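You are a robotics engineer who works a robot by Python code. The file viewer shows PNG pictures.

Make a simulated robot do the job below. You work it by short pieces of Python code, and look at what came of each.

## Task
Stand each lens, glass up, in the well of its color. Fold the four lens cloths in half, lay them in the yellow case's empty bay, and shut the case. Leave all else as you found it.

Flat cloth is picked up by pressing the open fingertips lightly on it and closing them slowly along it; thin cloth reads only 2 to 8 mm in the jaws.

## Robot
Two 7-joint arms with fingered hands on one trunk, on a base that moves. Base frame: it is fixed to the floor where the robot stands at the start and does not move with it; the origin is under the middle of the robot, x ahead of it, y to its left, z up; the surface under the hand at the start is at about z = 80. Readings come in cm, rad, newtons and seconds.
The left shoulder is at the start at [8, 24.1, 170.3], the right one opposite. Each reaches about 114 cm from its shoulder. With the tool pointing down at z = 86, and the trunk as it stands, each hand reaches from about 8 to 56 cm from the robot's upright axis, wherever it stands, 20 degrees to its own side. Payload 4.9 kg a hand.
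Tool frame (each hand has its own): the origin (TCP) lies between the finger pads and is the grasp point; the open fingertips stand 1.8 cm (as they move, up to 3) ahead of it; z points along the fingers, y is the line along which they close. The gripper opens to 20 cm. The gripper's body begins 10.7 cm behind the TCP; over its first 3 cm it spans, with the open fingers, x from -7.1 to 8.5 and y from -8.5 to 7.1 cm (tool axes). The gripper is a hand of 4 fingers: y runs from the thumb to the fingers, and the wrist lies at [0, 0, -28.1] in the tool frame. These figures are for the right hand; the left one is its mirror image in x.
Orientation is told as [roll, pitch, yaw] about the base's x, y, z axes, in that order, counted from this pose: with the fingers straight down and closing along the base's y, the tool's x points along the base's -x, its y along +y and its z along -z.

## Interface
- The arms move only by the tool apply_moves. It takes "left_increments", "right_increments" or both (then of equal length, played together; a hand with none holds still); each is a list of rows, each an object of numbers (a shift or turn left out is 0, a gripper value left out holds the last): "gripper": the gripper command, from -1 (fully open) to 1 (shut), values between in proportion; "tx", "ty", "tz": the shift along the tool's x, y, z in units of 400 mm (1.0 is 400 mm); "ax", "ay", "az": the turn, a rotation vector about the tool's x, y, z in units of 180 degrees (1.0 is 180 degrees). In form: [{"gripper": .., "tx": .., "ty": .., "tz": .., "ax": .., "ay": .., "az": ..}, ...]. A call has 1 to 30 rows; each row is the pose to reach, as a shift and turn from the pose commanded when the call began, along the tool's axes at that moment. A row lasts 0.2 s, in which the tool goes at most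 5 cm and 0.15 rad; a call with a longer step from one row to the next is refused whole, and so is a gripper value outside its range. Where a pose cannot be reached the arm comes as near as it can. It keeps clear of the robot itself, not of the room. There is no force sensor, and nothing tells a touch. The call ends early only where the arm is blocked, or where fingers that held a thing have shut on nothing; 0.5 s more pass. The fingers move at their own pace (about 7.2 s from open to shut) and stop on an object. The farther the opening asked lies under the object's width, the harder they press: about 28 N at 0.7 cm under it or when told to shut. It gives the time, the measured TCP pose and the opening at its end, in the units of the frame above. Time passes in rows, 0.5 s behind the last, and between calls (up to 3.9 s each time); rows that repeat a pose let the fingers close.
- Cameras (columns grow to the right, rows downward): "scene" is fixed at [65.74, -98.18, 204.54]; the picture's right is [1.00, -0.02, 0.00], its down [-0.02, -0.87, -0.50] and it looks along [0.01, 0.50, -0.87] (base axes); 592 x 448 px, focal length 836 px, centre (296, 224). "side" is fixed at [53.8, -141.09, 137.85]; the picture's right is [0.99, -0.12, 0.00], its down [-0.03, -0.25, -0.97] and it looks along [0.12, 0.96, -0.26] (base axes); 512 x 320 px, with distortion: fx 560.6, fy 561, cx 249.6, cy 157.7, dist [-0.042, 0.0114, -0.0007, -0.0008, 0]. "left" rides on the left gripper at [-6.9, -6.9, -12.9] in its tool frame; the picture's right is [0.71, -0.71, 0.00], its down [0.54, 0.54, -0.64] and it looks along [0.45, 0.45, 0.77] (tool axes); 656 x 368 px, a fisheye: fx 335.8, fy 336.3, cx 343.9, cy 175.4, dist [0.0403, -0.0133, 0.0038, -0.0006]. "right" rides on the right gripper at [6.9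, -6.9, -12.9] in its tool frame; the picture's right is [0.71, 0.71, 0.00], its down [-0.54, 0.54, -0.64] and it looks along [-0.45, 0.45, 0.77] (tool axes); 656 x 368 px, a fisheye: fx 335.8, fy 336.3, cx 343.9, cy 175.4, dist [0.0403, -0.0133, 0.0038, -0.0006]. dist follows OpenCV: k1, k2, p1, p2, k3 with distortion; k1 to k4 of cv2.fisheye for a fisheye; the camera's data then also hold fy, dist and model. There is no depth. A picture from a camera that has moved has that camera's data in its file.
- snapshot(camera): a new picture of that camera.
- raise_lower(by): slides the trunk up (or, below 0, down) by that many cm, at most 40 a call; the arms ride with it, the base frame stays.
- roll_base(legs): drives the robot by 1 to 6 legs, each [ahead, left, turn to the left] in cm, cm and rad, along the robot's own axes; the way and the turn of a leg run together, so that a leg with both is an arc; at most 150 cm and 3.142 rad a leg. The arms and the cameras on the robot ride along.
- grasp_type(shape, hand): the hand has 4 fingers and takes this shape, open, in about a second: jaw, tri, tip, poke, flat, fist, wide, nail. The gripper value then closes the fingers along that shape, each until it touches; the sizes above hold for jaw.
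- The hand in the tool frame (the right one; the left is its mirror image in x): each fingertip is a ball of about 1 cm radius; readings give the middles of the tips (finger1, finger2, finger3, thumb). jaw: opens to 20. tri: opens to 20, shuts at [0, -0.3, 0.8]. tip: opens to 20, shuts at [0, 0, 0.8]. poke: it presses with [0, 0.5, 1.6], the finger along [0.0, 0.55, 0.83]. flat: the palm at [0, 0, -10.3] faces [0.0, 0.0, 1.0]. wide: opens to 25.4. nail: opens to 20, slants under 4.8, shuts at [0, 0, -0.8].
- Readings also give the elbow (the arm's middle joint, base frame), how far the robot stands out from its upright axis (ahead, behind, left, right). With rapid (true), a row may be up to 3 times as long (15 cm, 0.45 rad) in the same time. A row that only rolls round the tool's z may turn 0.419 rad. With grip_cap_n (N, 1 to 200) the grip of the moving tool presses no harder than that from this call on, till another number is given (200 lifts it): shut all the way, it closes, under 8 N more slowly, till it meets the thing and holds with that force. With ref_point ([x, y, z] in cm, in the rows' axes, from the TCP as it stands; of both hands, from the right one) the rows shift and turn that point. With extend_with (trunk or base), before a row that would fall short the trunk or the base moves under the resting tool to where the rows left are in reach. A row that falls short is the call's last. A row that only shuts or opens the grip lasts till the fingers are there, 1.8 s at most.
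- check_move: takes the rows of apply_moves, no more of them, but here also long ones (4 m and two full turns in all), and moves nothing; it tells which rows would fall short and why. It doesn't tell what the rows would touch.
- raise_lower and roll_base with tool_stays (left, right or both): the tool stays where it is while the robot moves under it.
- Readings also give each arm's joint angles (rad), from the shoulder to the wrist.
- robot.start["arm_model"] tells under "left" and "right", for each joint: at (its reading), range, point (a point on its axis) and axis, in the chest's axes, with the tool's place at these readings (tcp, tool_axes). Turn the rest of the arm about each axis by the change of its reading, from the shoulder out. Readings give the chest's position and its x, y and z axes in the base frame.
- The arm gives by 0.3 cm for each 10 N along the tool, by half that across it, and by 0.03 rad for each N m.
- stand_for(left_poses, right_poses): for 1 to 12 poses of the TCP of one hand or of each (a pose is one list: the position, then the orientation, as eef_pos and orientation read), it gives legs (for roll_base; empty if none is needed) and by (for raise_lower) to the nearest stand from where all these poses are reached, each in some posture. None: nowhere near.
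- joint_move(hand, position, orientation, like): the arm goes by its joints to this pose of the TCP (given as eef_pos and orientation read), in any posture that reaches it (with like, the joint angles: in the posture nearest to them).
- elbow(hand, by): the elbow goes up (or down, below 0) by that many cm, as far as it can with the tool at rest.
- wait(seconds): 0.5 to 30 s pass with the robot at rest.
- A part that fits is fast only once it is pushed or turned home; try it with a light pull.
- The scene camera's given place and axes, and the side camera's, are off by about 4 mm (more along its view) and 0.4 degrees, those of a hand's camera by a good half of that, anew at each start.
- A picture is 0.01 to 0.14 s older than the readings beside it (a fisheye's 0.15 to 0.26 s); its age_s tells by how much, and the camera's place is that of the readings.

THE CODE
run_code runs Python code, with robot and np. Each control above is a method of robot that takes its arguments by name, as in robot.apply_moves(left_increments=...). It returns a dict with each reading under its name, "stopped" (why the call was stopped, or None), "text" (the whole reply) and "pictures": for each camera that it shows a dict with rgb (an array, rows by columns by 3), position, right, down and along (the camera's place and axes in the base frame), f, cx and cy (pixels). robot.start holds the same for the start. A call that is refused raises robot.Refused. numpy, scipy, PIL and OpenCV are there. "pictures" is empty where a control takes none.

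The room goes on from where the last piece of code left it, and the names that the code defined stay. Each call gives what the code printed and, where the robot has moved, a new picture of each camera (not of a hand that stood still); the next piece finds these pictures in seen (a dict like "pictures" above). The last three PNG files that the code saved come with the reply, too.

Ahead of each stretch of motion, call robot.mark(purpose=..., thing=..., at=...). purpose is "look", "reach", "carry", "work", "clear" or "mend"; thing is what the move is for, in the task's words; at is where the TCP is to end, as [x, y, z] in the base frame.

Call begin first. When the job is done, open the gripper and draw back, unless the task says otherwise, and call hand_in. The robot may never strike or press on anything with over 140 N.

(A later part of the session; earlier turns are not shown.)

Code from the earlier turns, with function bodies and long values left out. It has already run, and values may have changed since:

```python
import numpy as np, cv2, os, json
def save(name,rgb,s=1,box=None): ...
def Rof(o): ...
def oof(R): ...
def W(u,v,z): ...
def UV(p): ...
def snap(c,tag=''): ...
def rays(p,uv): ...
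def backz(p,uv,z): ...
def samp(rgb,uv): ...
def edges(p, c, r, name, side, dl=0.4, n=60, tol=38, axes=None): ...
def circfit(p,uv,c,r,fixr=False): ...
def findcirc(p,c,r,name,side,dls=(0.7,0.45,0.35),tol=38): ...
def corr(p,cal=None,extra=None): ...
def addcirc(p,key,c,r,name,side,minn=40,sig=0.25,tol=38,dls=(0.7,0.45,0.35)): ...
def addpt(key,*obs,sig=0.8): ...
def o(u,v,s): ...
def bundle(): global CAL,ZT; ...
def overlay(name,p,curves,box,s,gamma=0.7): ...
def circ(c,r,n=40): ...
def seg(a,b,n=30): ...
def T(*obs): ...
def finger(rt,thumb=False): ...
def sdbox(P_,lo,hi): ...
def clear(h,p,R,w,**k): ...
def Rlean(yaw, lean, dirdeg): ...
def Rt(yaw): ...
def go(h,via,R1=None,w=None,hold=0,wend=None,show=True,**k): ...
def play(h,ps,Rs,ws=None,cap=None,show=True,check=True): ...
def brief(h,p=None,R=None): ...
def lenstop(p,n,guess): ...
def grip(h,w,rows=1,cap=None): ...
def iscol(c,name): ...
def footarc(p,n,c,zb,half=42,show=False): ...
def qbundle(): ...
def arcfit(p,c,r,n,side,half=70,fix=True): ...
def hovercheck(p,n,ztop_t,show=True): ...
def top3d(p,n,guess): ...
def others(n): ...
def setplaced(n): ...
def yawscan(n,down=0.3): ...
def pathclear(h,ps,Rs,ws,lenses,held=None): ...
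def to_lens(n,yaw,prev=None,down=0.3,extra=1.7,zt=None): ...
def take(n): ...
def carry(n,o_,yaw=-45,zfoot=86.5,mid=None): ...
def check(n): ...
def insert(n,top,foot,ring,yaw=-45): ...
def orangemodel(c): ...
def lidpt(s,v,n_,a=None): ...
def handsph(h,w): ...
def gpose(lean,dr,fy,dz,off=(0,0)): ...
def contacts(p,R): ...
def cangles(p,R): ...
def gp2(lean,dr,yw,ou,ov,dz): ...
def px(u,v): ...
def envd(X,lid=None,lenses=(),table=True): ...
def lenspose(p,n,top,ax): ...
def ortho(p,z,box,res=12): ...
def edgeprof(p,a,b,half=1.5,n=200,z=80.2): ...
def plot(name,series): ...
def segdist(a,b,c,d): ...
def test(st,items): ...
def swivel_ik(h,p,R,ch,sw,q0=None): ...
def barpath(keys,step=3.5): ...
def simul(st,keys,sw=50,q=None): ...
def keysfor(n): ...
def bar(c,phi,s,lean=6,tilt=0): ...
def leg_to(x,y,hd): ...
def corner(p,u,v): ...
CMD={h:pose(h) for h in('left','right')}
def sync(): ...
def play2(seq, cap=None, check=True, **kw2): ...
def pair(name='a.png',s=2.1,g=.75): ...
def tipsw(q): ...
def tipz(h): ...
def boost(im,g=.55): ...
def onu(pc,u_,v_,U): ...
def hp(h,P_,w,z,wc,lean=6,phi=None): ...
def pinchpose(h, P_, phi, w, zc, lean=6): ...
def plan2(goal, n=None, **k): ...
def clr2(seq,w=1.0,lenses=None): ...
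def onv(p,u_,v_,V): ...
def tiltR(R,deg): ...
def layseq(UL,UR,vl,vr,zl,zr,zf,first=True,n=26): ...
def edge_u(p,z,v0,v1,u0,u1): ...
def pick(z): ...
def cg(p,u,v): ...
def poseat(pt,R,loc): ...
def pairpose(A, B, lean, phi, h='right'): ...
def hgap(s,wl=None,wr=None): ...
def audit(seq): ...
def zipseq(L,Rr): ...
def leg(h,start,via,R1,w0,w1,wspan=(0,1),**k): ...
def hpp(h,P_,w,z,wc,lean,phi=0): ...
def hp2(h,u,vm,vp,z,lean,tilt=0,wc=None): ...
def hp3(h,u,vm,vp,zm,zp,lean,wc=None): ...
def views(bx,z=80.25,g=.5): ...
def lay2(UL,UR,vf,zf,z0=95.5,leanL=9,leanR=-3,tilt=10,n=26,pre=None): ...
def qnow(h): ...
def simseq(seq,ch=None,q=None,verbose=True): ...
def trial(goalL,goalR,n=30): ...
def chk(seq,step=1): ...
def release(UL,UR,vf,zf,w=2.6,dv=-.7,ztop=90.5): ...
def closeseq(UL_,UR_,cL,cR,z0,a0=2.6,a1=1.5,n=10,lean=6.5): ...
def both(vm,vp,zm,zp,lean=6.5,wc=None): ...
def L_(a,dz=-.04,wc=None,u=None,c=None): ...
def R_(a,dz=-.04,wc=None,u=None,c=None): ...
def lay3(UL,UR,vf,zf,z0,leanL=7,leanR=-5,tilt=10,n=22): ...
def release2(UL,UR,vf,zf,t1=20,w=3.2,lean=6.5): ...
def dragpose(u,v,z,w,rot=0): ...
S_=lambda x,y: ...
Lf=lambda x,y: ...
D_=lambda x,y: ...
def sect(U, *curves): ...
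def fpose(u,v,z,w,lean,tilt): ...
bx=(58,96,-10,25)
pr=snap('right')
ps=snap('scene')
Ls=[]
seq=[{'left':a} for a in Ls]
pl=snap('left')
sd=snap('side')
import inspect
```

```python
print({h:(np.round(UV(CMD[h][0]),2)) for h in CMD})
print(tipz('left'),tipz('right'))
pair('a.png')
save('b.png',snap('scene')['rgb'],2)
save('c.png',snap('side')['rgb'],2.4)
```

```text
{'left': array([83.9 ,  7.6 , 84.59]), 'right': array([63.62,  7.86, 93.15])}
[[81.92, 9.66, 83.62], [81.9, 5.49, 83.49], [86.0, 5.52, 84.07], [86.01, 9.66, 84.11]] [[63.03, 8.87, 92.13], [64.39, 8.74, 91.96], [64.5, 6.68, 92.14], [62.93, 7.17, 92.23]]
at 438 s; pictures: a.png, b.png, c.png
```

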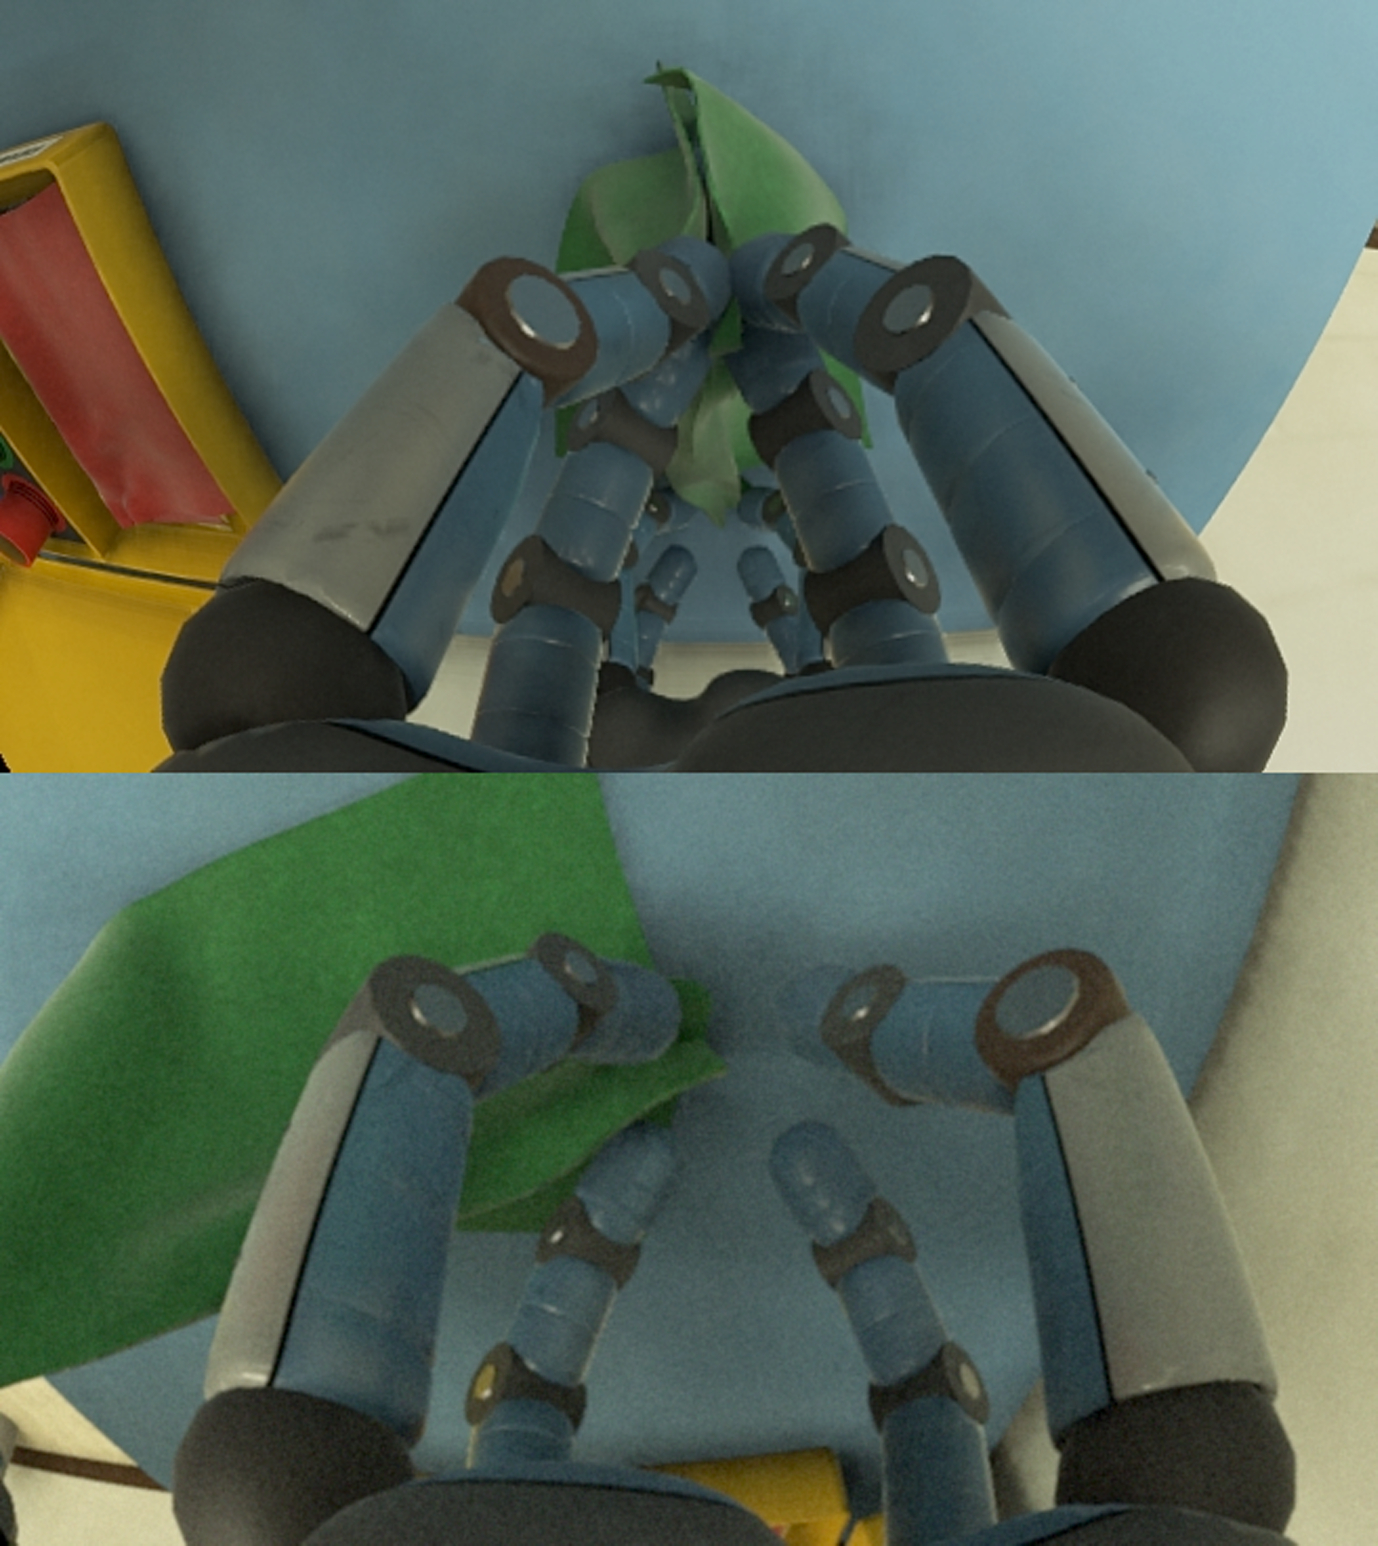

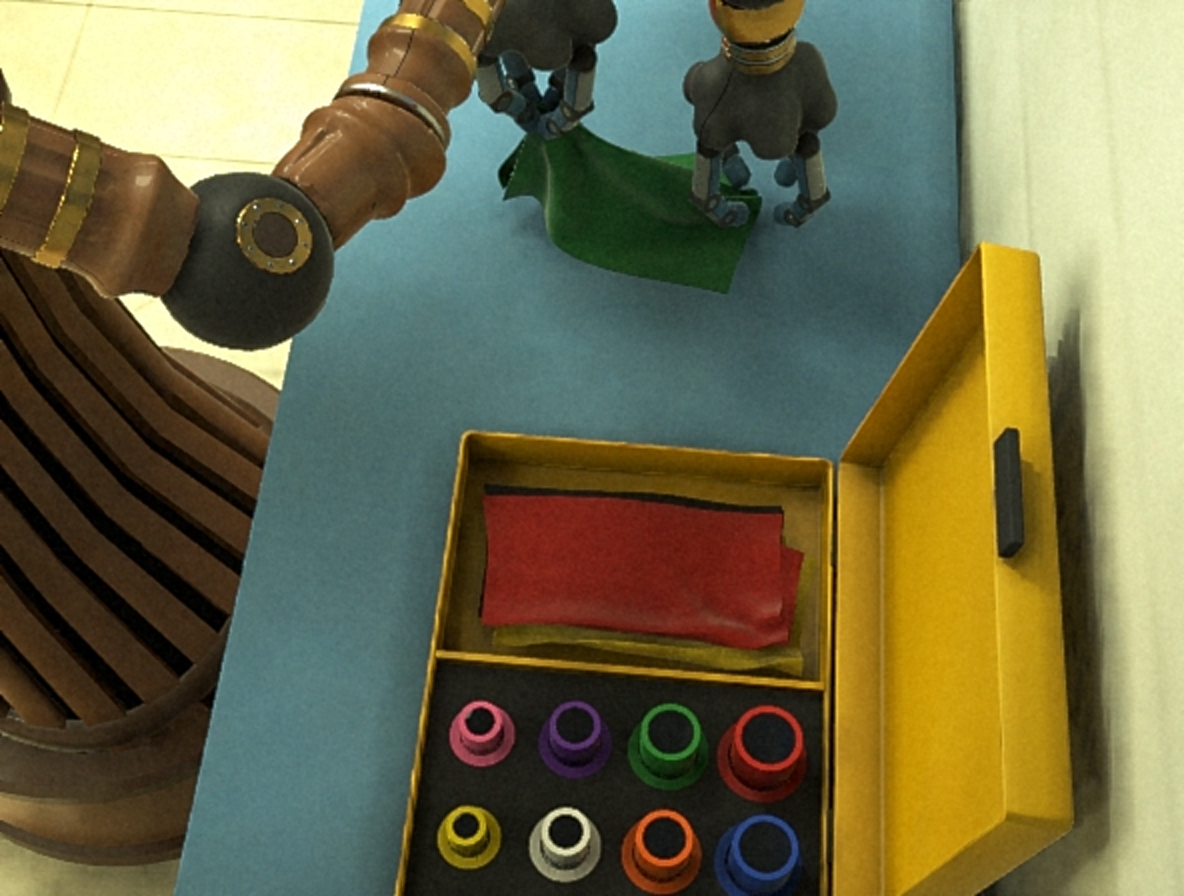

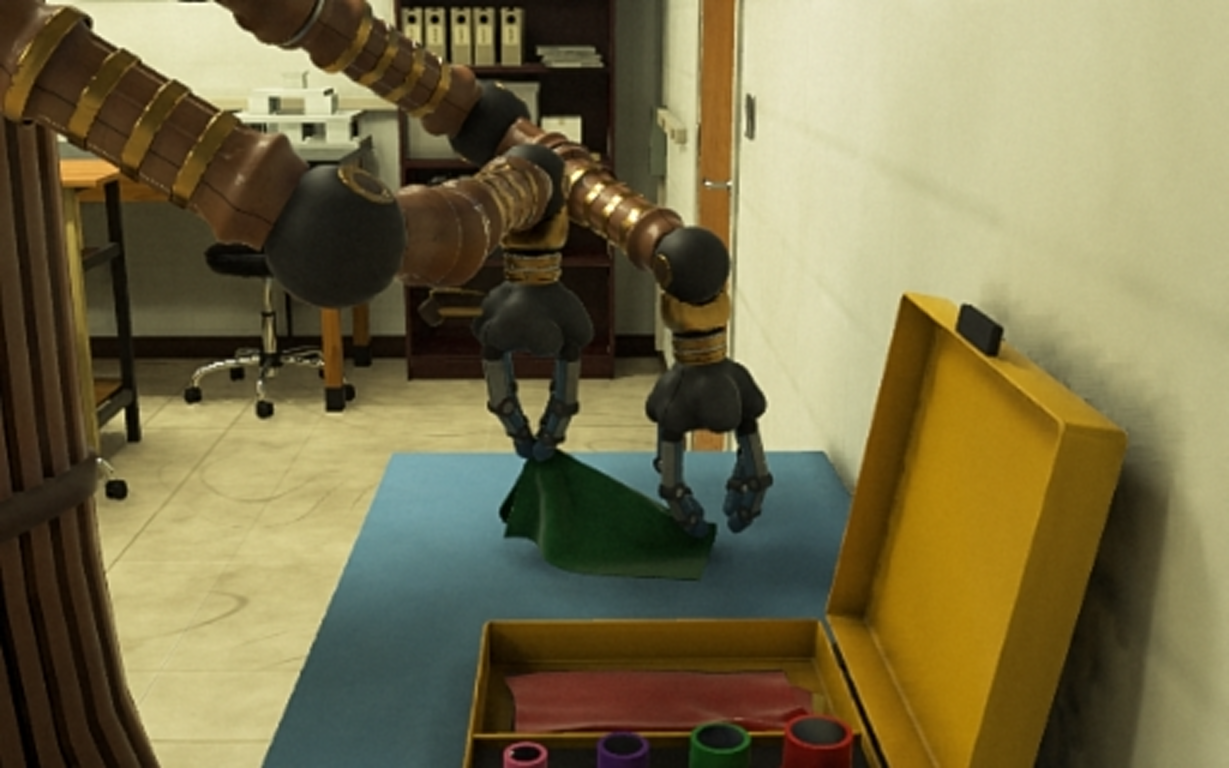

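```python
Ls=[]
L_(2.3,2.3,u=81.75);L_(2.5,1.8,u=81.45);L_(2.5,1.3,u=81.1);L_(2.45,.9,u=80.85);L_(2.2,.75,u=80.8);L_(1.9,.75,u=80.8);L_(1.6,.75,u=80.8);L_(1.3,.75,u=80.8);L_(1.02,.75,.85,u=80.8);L_(1.02,.75,.85,u=80.8)
seq=[{'left':l} for l in Ls]
audit(seq)
print([round(l[2],2) for l in Ls])
robot.mark(purpose='mend',thing='green lens cloth',at=list(map(float,Ls[-1][0])))
r=play2(seq)
print(tipz('left'))
pair('a.png')
save('b.png',snap('scene')['rgb'][0:200,200:450],4)
```

```text
left (0.76, 'table', 4) |  rows 10 step 0.61 0
[np.float64(4.51), np.float64(5.07), np.float64(5.07), np.float64(4.93), np.float64(4.22), np.float64(3.37), np.float64(2.53), np.float64(1.68), 0.85, 0.85]
left t=440.1 uv=[81.69  7.59 82.74] rpy=[ -4.7   4.5 128.7] w=1.67 err=[-0.03 -0.01  0.02] rot=[0.2 0.  0.2] chest z 145.99
     [[-1.68, -0.12, 0.81], [0.12, 1.65, 0.62], [1.45, 0.03, 0.69], [-0.04, -1.63, 0.81]]
[[80.68, 8.86, 81.81], [80.69, 6.34, 82.0], [82.77, 6.55, 82.16], [82.9, 8.78, 82.07]]
at 440 s; pictures: scene, left, side, a.png, b.png
```

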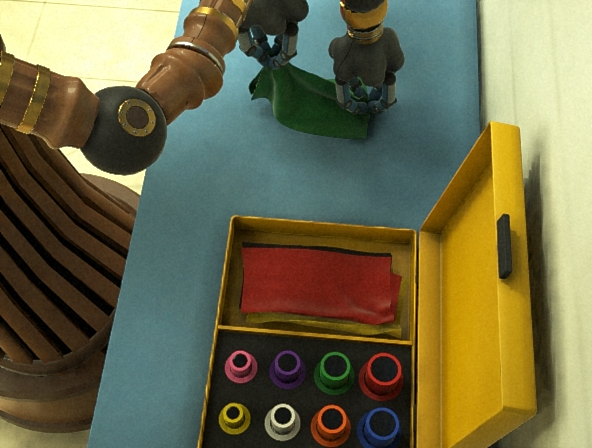

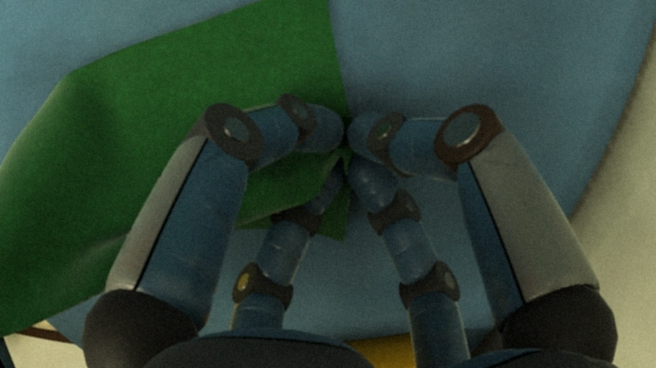

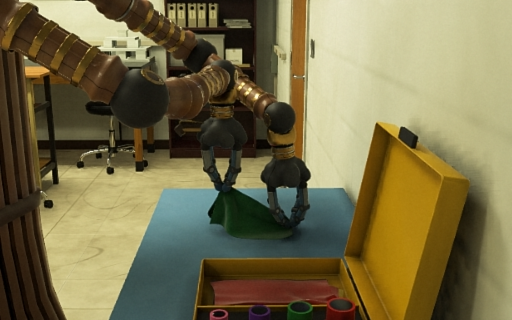

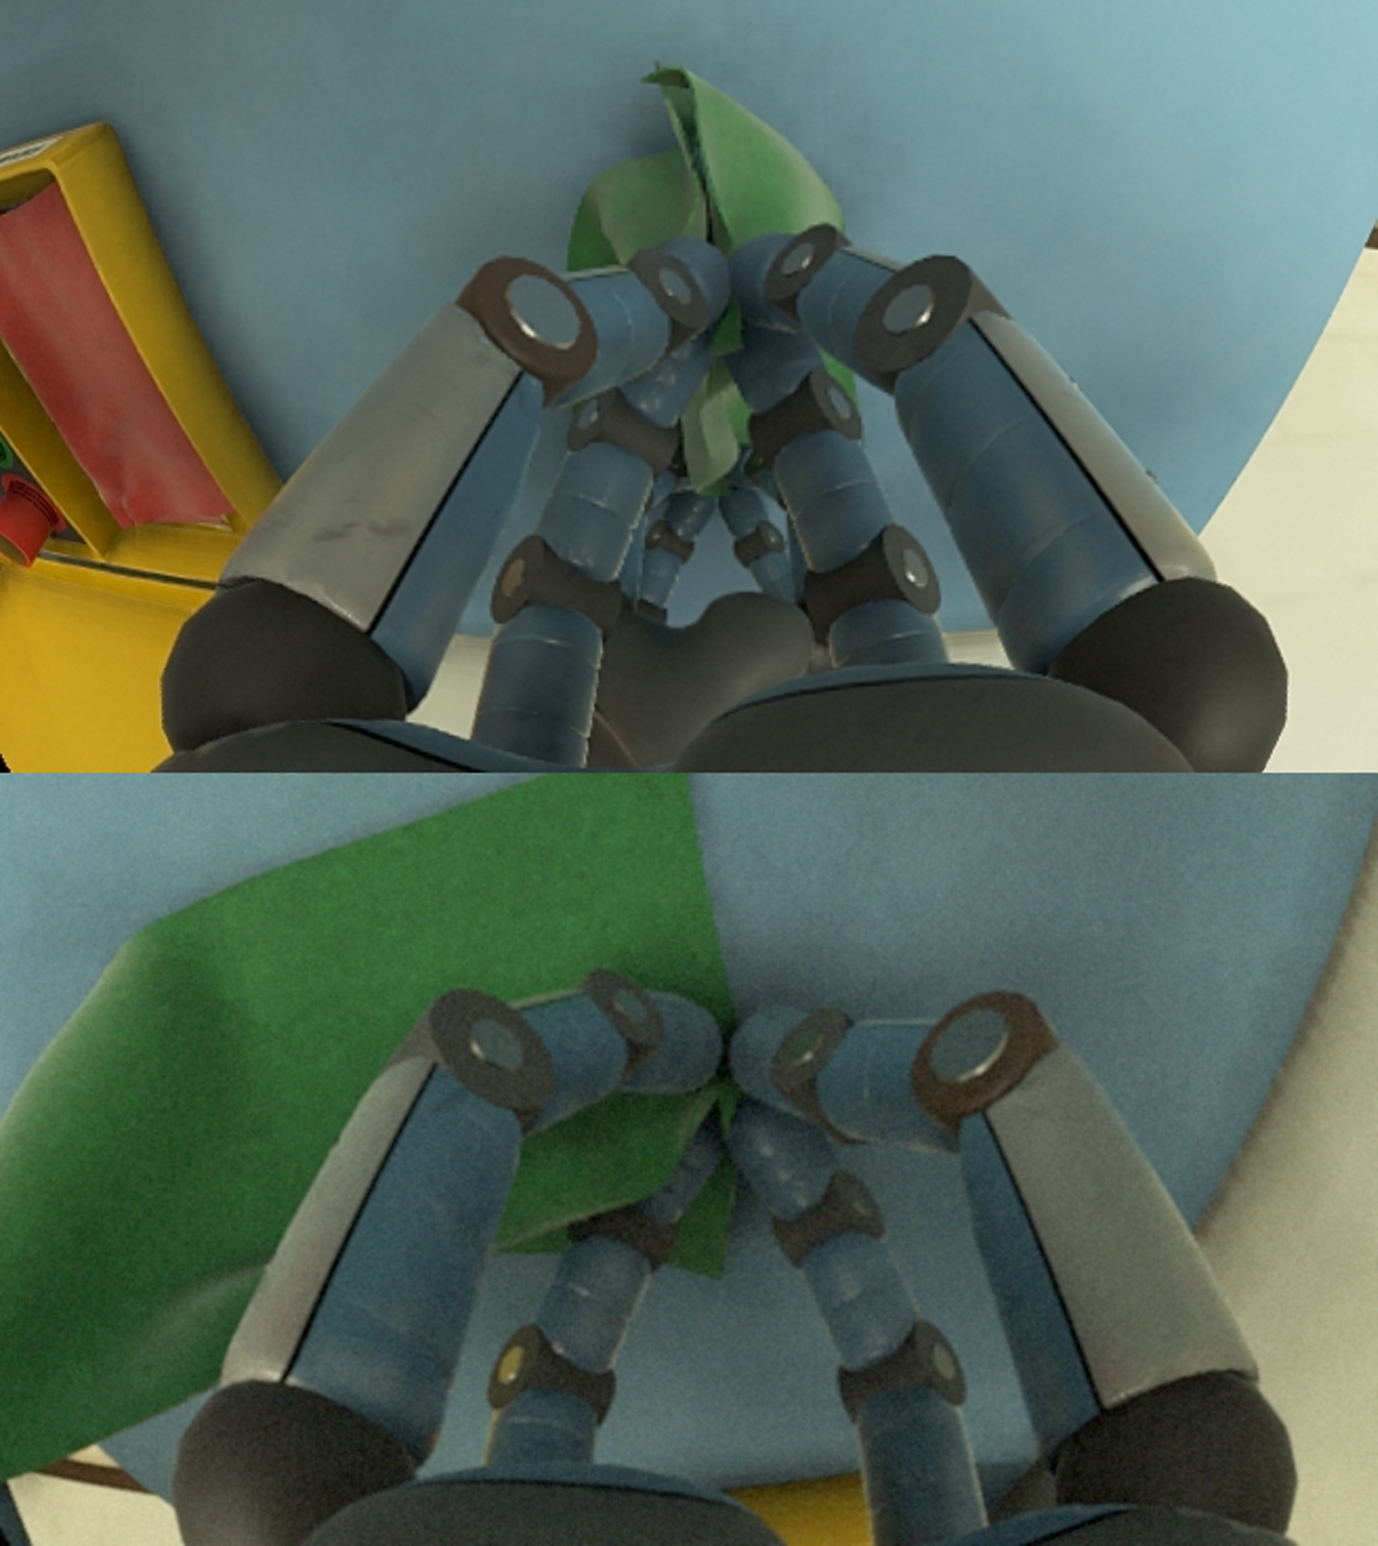

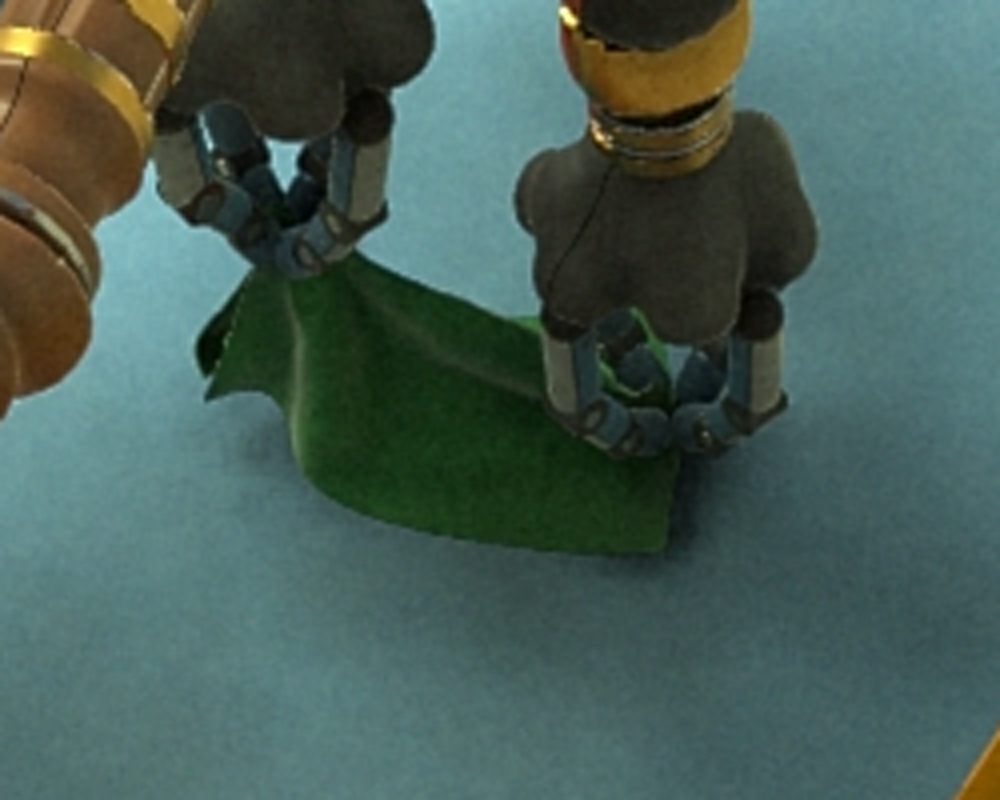

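```python
pl=snap('left'); pr=snap('right'); pd=snap('side')
save('a.png',boost(pl['rgb'][90:260,200:430],.55),6)
save('b.png',boost(pr['rgb'][150:300,280:400],.6),7)
save('c.png',boost(pd['rgb'][160:260,190:330],.6),9)
```

```text
at 440 s; pictures: a.png, b.png, c.png
```

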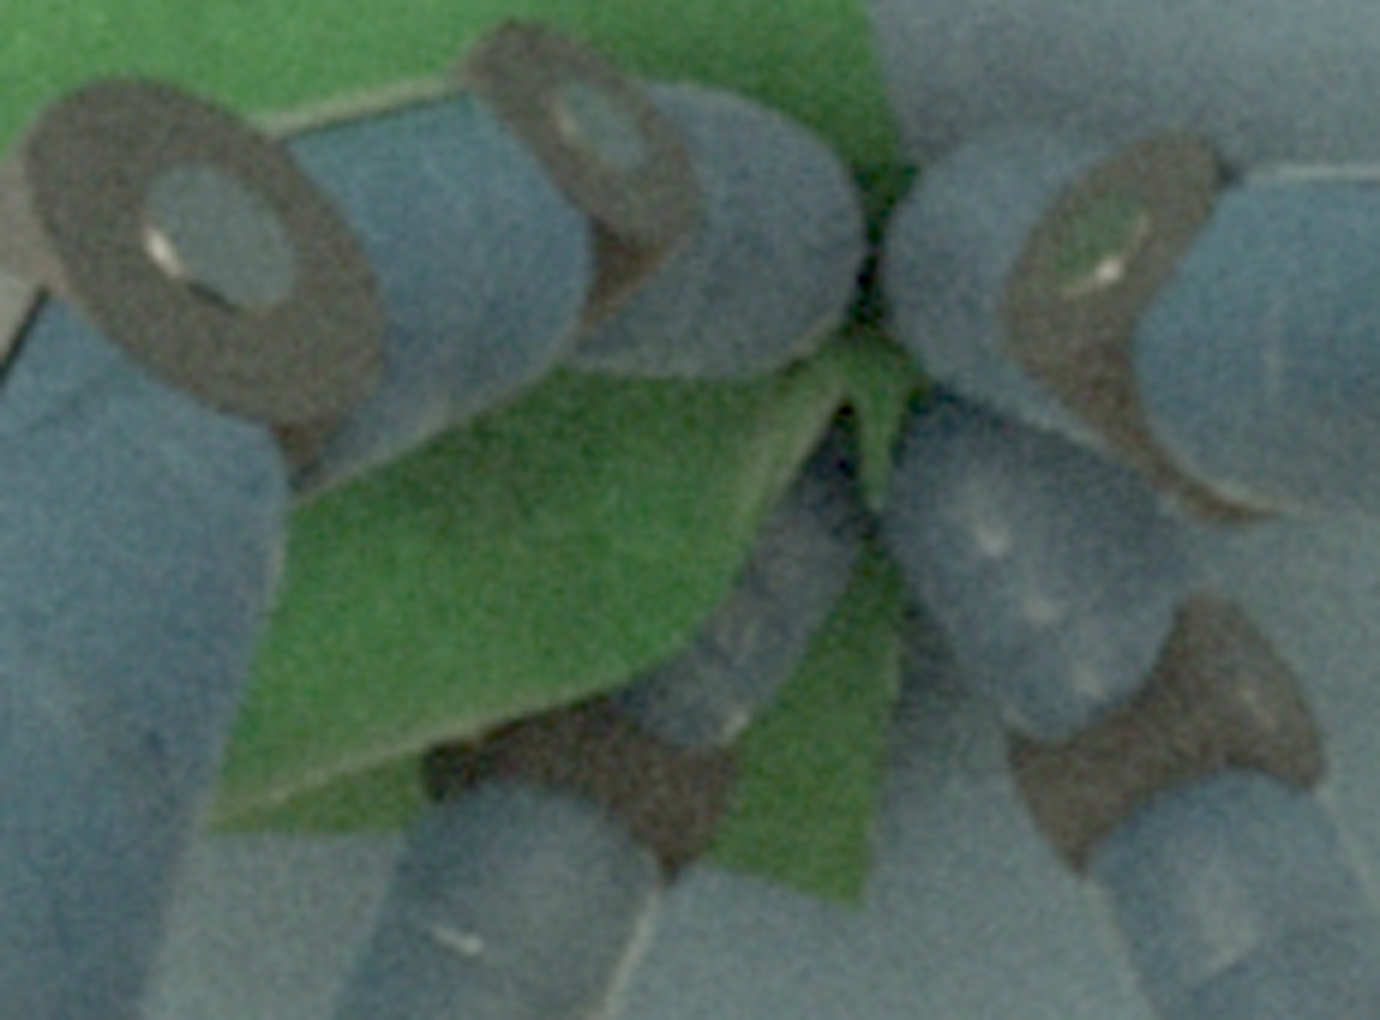

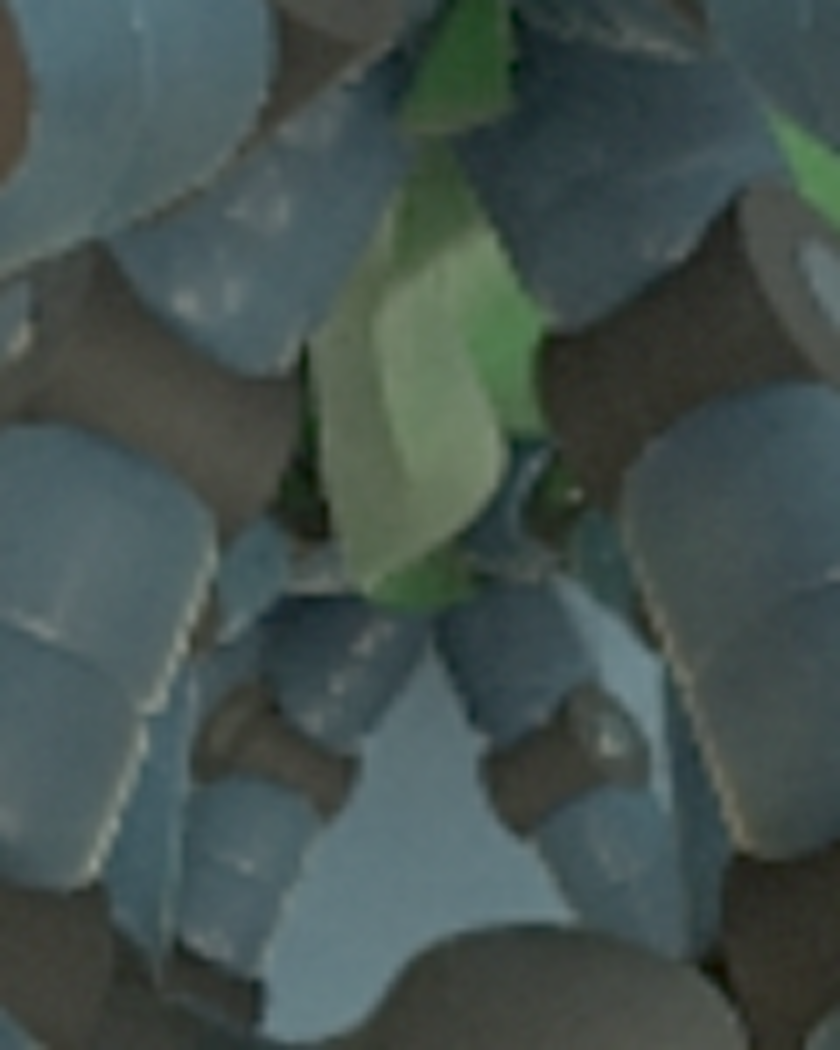

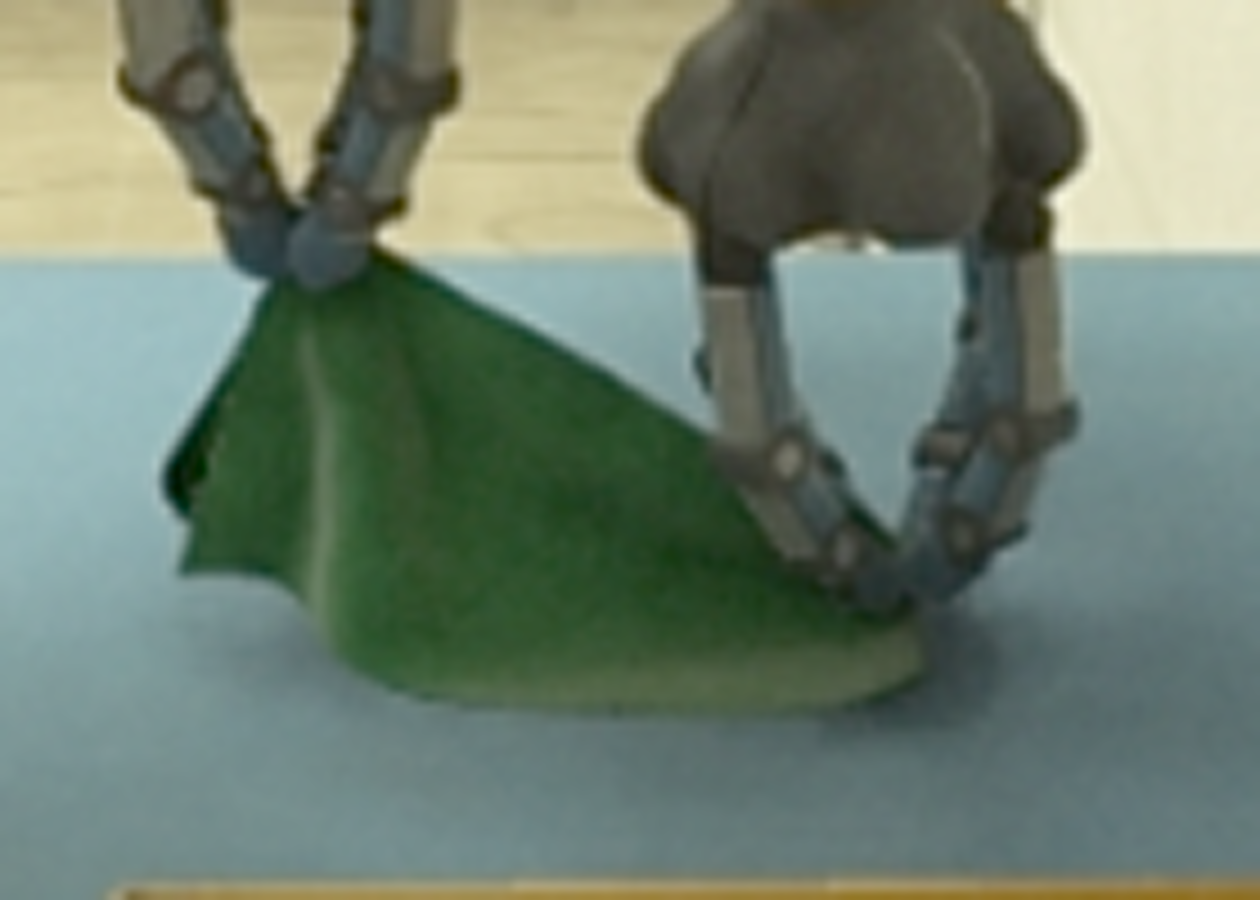

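```python
Ls=[]
def arcL(angs,rad=19.1,wc=.85):
    for a in np.radians(angs):
        u=64.4+rad*np.cos(a); z=92.1+rad*np.sin(a)
        Ls.append(hp3('left',u,7.65-1.02,7.65+1.02,z,z,6.5,wc))
arcL([-32,-31,-29.5,-27.5,-25,-22.5,-20.5,-19.5])
seq=[{'left':l} for l in Ls]
audit(seq)
robot.mark(purpose='work',thing='green lens cloth',at=list(map(float,Ls[-1][0])))
r=play2(seq)
print(tipz('left'))
pl=snap('left'); pd=snap('side')
save('a.png',boost(pl['rgb'][60:300,150:480],.55),4)
save('c.png',boost(pd['rgb'][160:260,190:330],.6),9)
```

```text
left (0.93, 'table', 0) |  rows 8 step 0.83 0
left t=442.3 uv=[83.37  7.65 86.67] rpy=[ -4.7   4.5 128.7] w=1.51 err=[ 0.05 -0.    0.04] rot=[0.2 0.  0.2] chest z 145.99
     [[-1.68, -0.12, 0.81], [0.13, 1.59, 0.62], [1.32, 0.04, 0.56], [0.02, -1.44, 0.68]]
[[82.37, 8.92, 85.74], [82.42, 6.43, 85.93], [84.34, 6.69, 86.21], [84.47, 8.65, 86.11]]
at 443 s; pictures: scene, left, side, a.png, c.png
```

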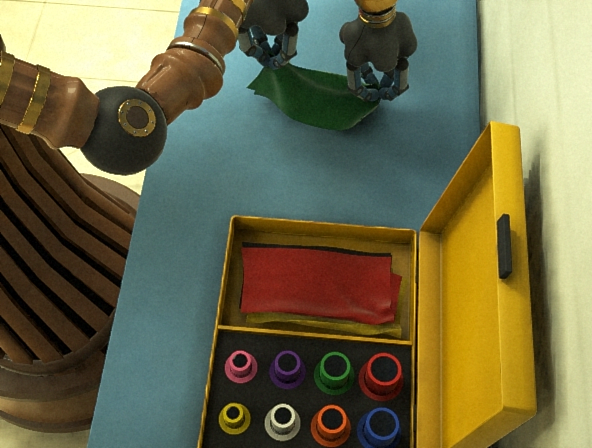

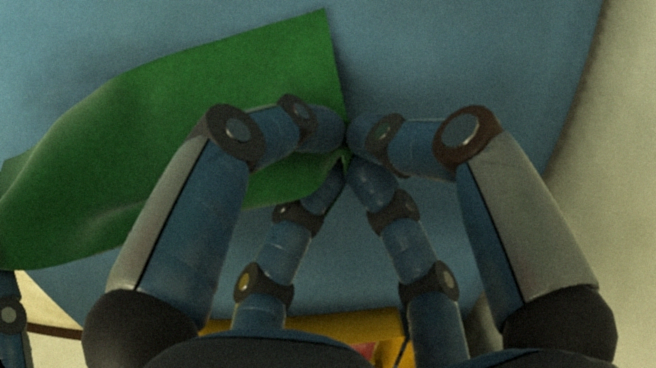

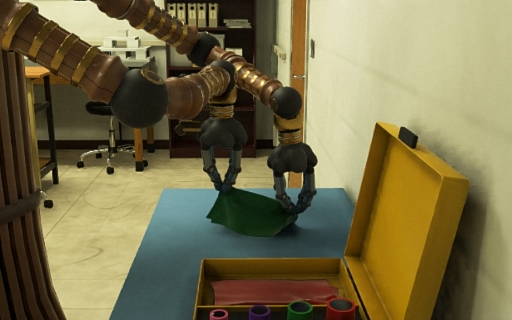

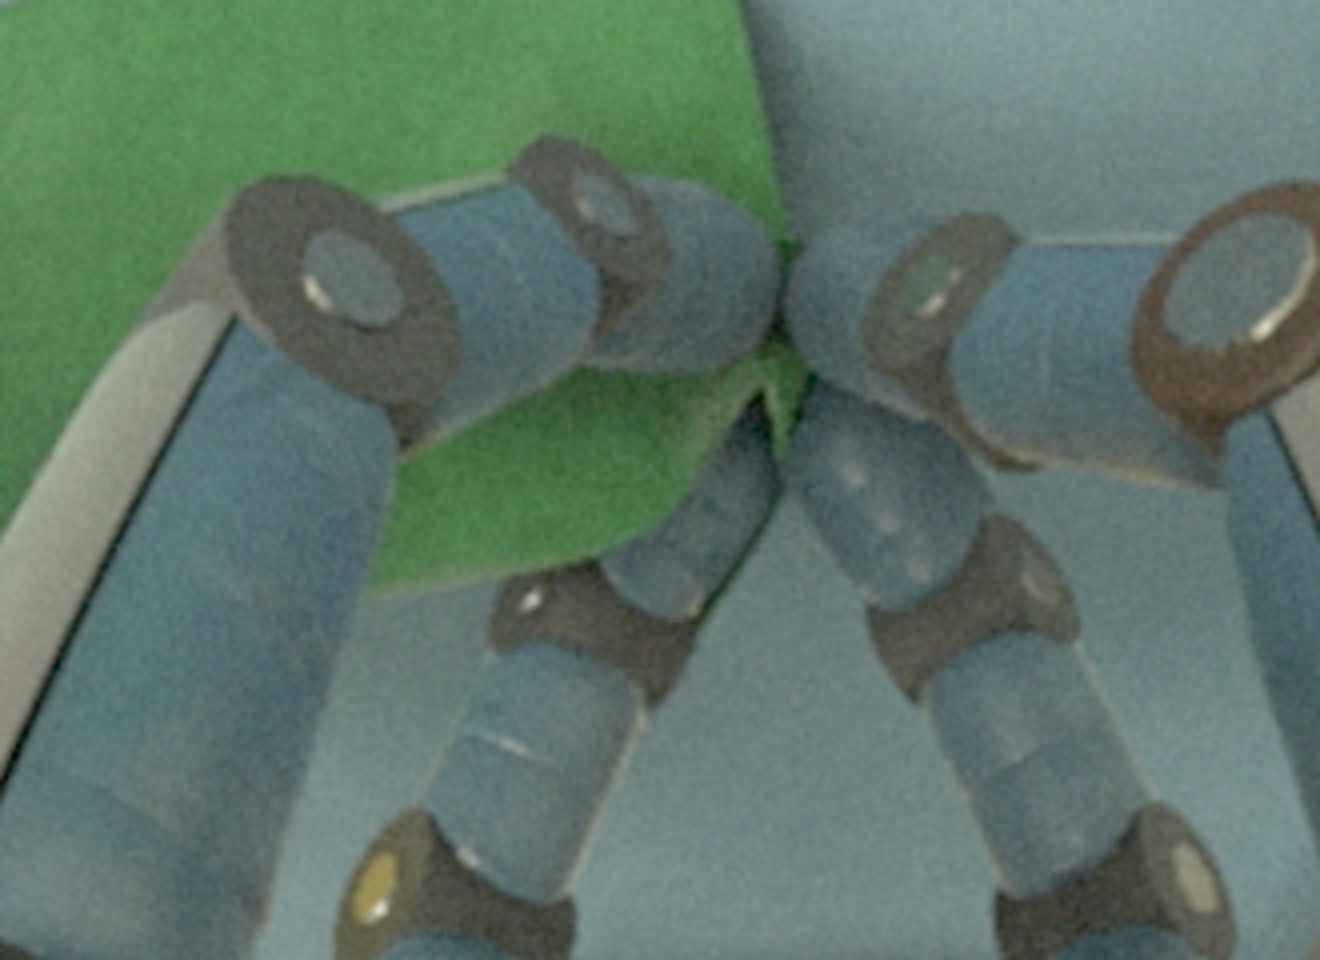

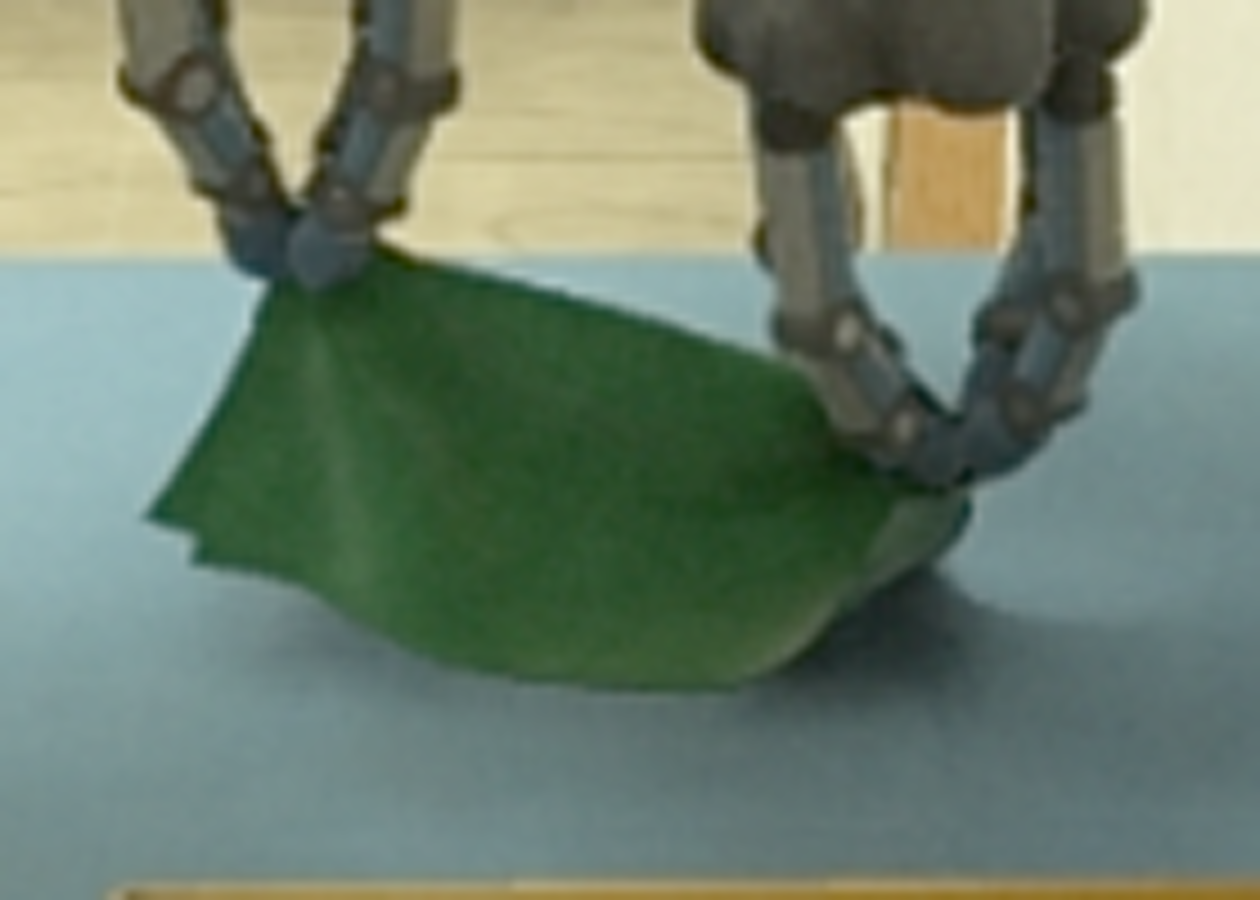

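```python
pL0,RL0=CMD['left']; pR0,RR0=CMD['right']
# TCP offset of left: pinch u = TCP u - 1.0, z = TCP z - .85
goal={'left':([W(84.4,6.5,90.5),W(85.2,2,93.6),W(85.3,-6,94.0)],RL0,.85),
      'right':([W(63.9,6.6,93.3),W(64.3,2.1,93.9),W(64.4,-5.9,94.1)],RR0,0)}
seq=plan2(goal,n=18,blend=3)
audit(seq)
print([round(float(np.linalg.norm(s['left'][0]-s['right'][0])),1) for s in seq])
print([np.round(UV(s['left'][0])[1]-UV(s['right'][0])[1],1) for s in seq])
```

```text
left (4.91, 'table', 0) | right (9, None, None) | hands 7.1 0 rows 18 step 1.21 0
[20.7, 20.6, 20.6, 20.5, 20.6, 20.6, 20.7, 20.8, 20.8, 20.9, 20.9, 20.9, 20.9, 20.9, 20.9, 20.9, 20.9, 20.9]
[np.float64(-0.1), np.float64(0.2), np.float64(0.6), np.float64(1.0), np.float64(1.4), np.float64(1.6), np.float64(1.7), np.float64(1.6), np.float64(1.5), np.float64(1.4), np.float64(1.1), np.float64(0.9), np.float64(0.7), np.float64(0.4), np.float64(0.2), np.float64(0.1), np.float64(-0.0), np.float64(-0.1)]
at 443 s; pictures: none, as the robot has not moved
```

```python
robot.mark(purpose='carry',thing='green lens cloth',at=list(map(float,seq[-1]['left'][0])))
r=play2(seq)
pair('a.png')
pd=snap('side'); save('c.png',boost(pd['rgb'][150:270,180:340],.6),8)
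save('b.png',boost(snap('scene')['rgb'][20:250,200:450],.7),4)
```

```text
left t=447.1 uv=[85.26 -6.04 94.01] rpy=[ -4.7   4.5 128.7] w=1.51 err=[-0.04 -0.04  0.01] rot=[0.2 0.  0.2] chest z 145.98
     [[-1.68, -0.12, 0.81], [0.13, 1.59, 0.62], [1.32, 0.04, 0.56], [0.02, -1.44, 0.68]]
right t=447.1 uv=[64.38 -5.97 94.11] rpy=[  0.    0.2 -51.1] w=0.0 err=[-0.02 -0.07  0.01] rot=[0.2 0.1 0.2] chest z 145.98
     [[1.17, 0.33, 1.02], [0.11, 1.2, 1.19], [-1.42, -0.19, 1.0], [0.04, -0.95, 0.92]]
at 448 s; pictures: scene, right, left, side, a.png, c.png, b.png
```

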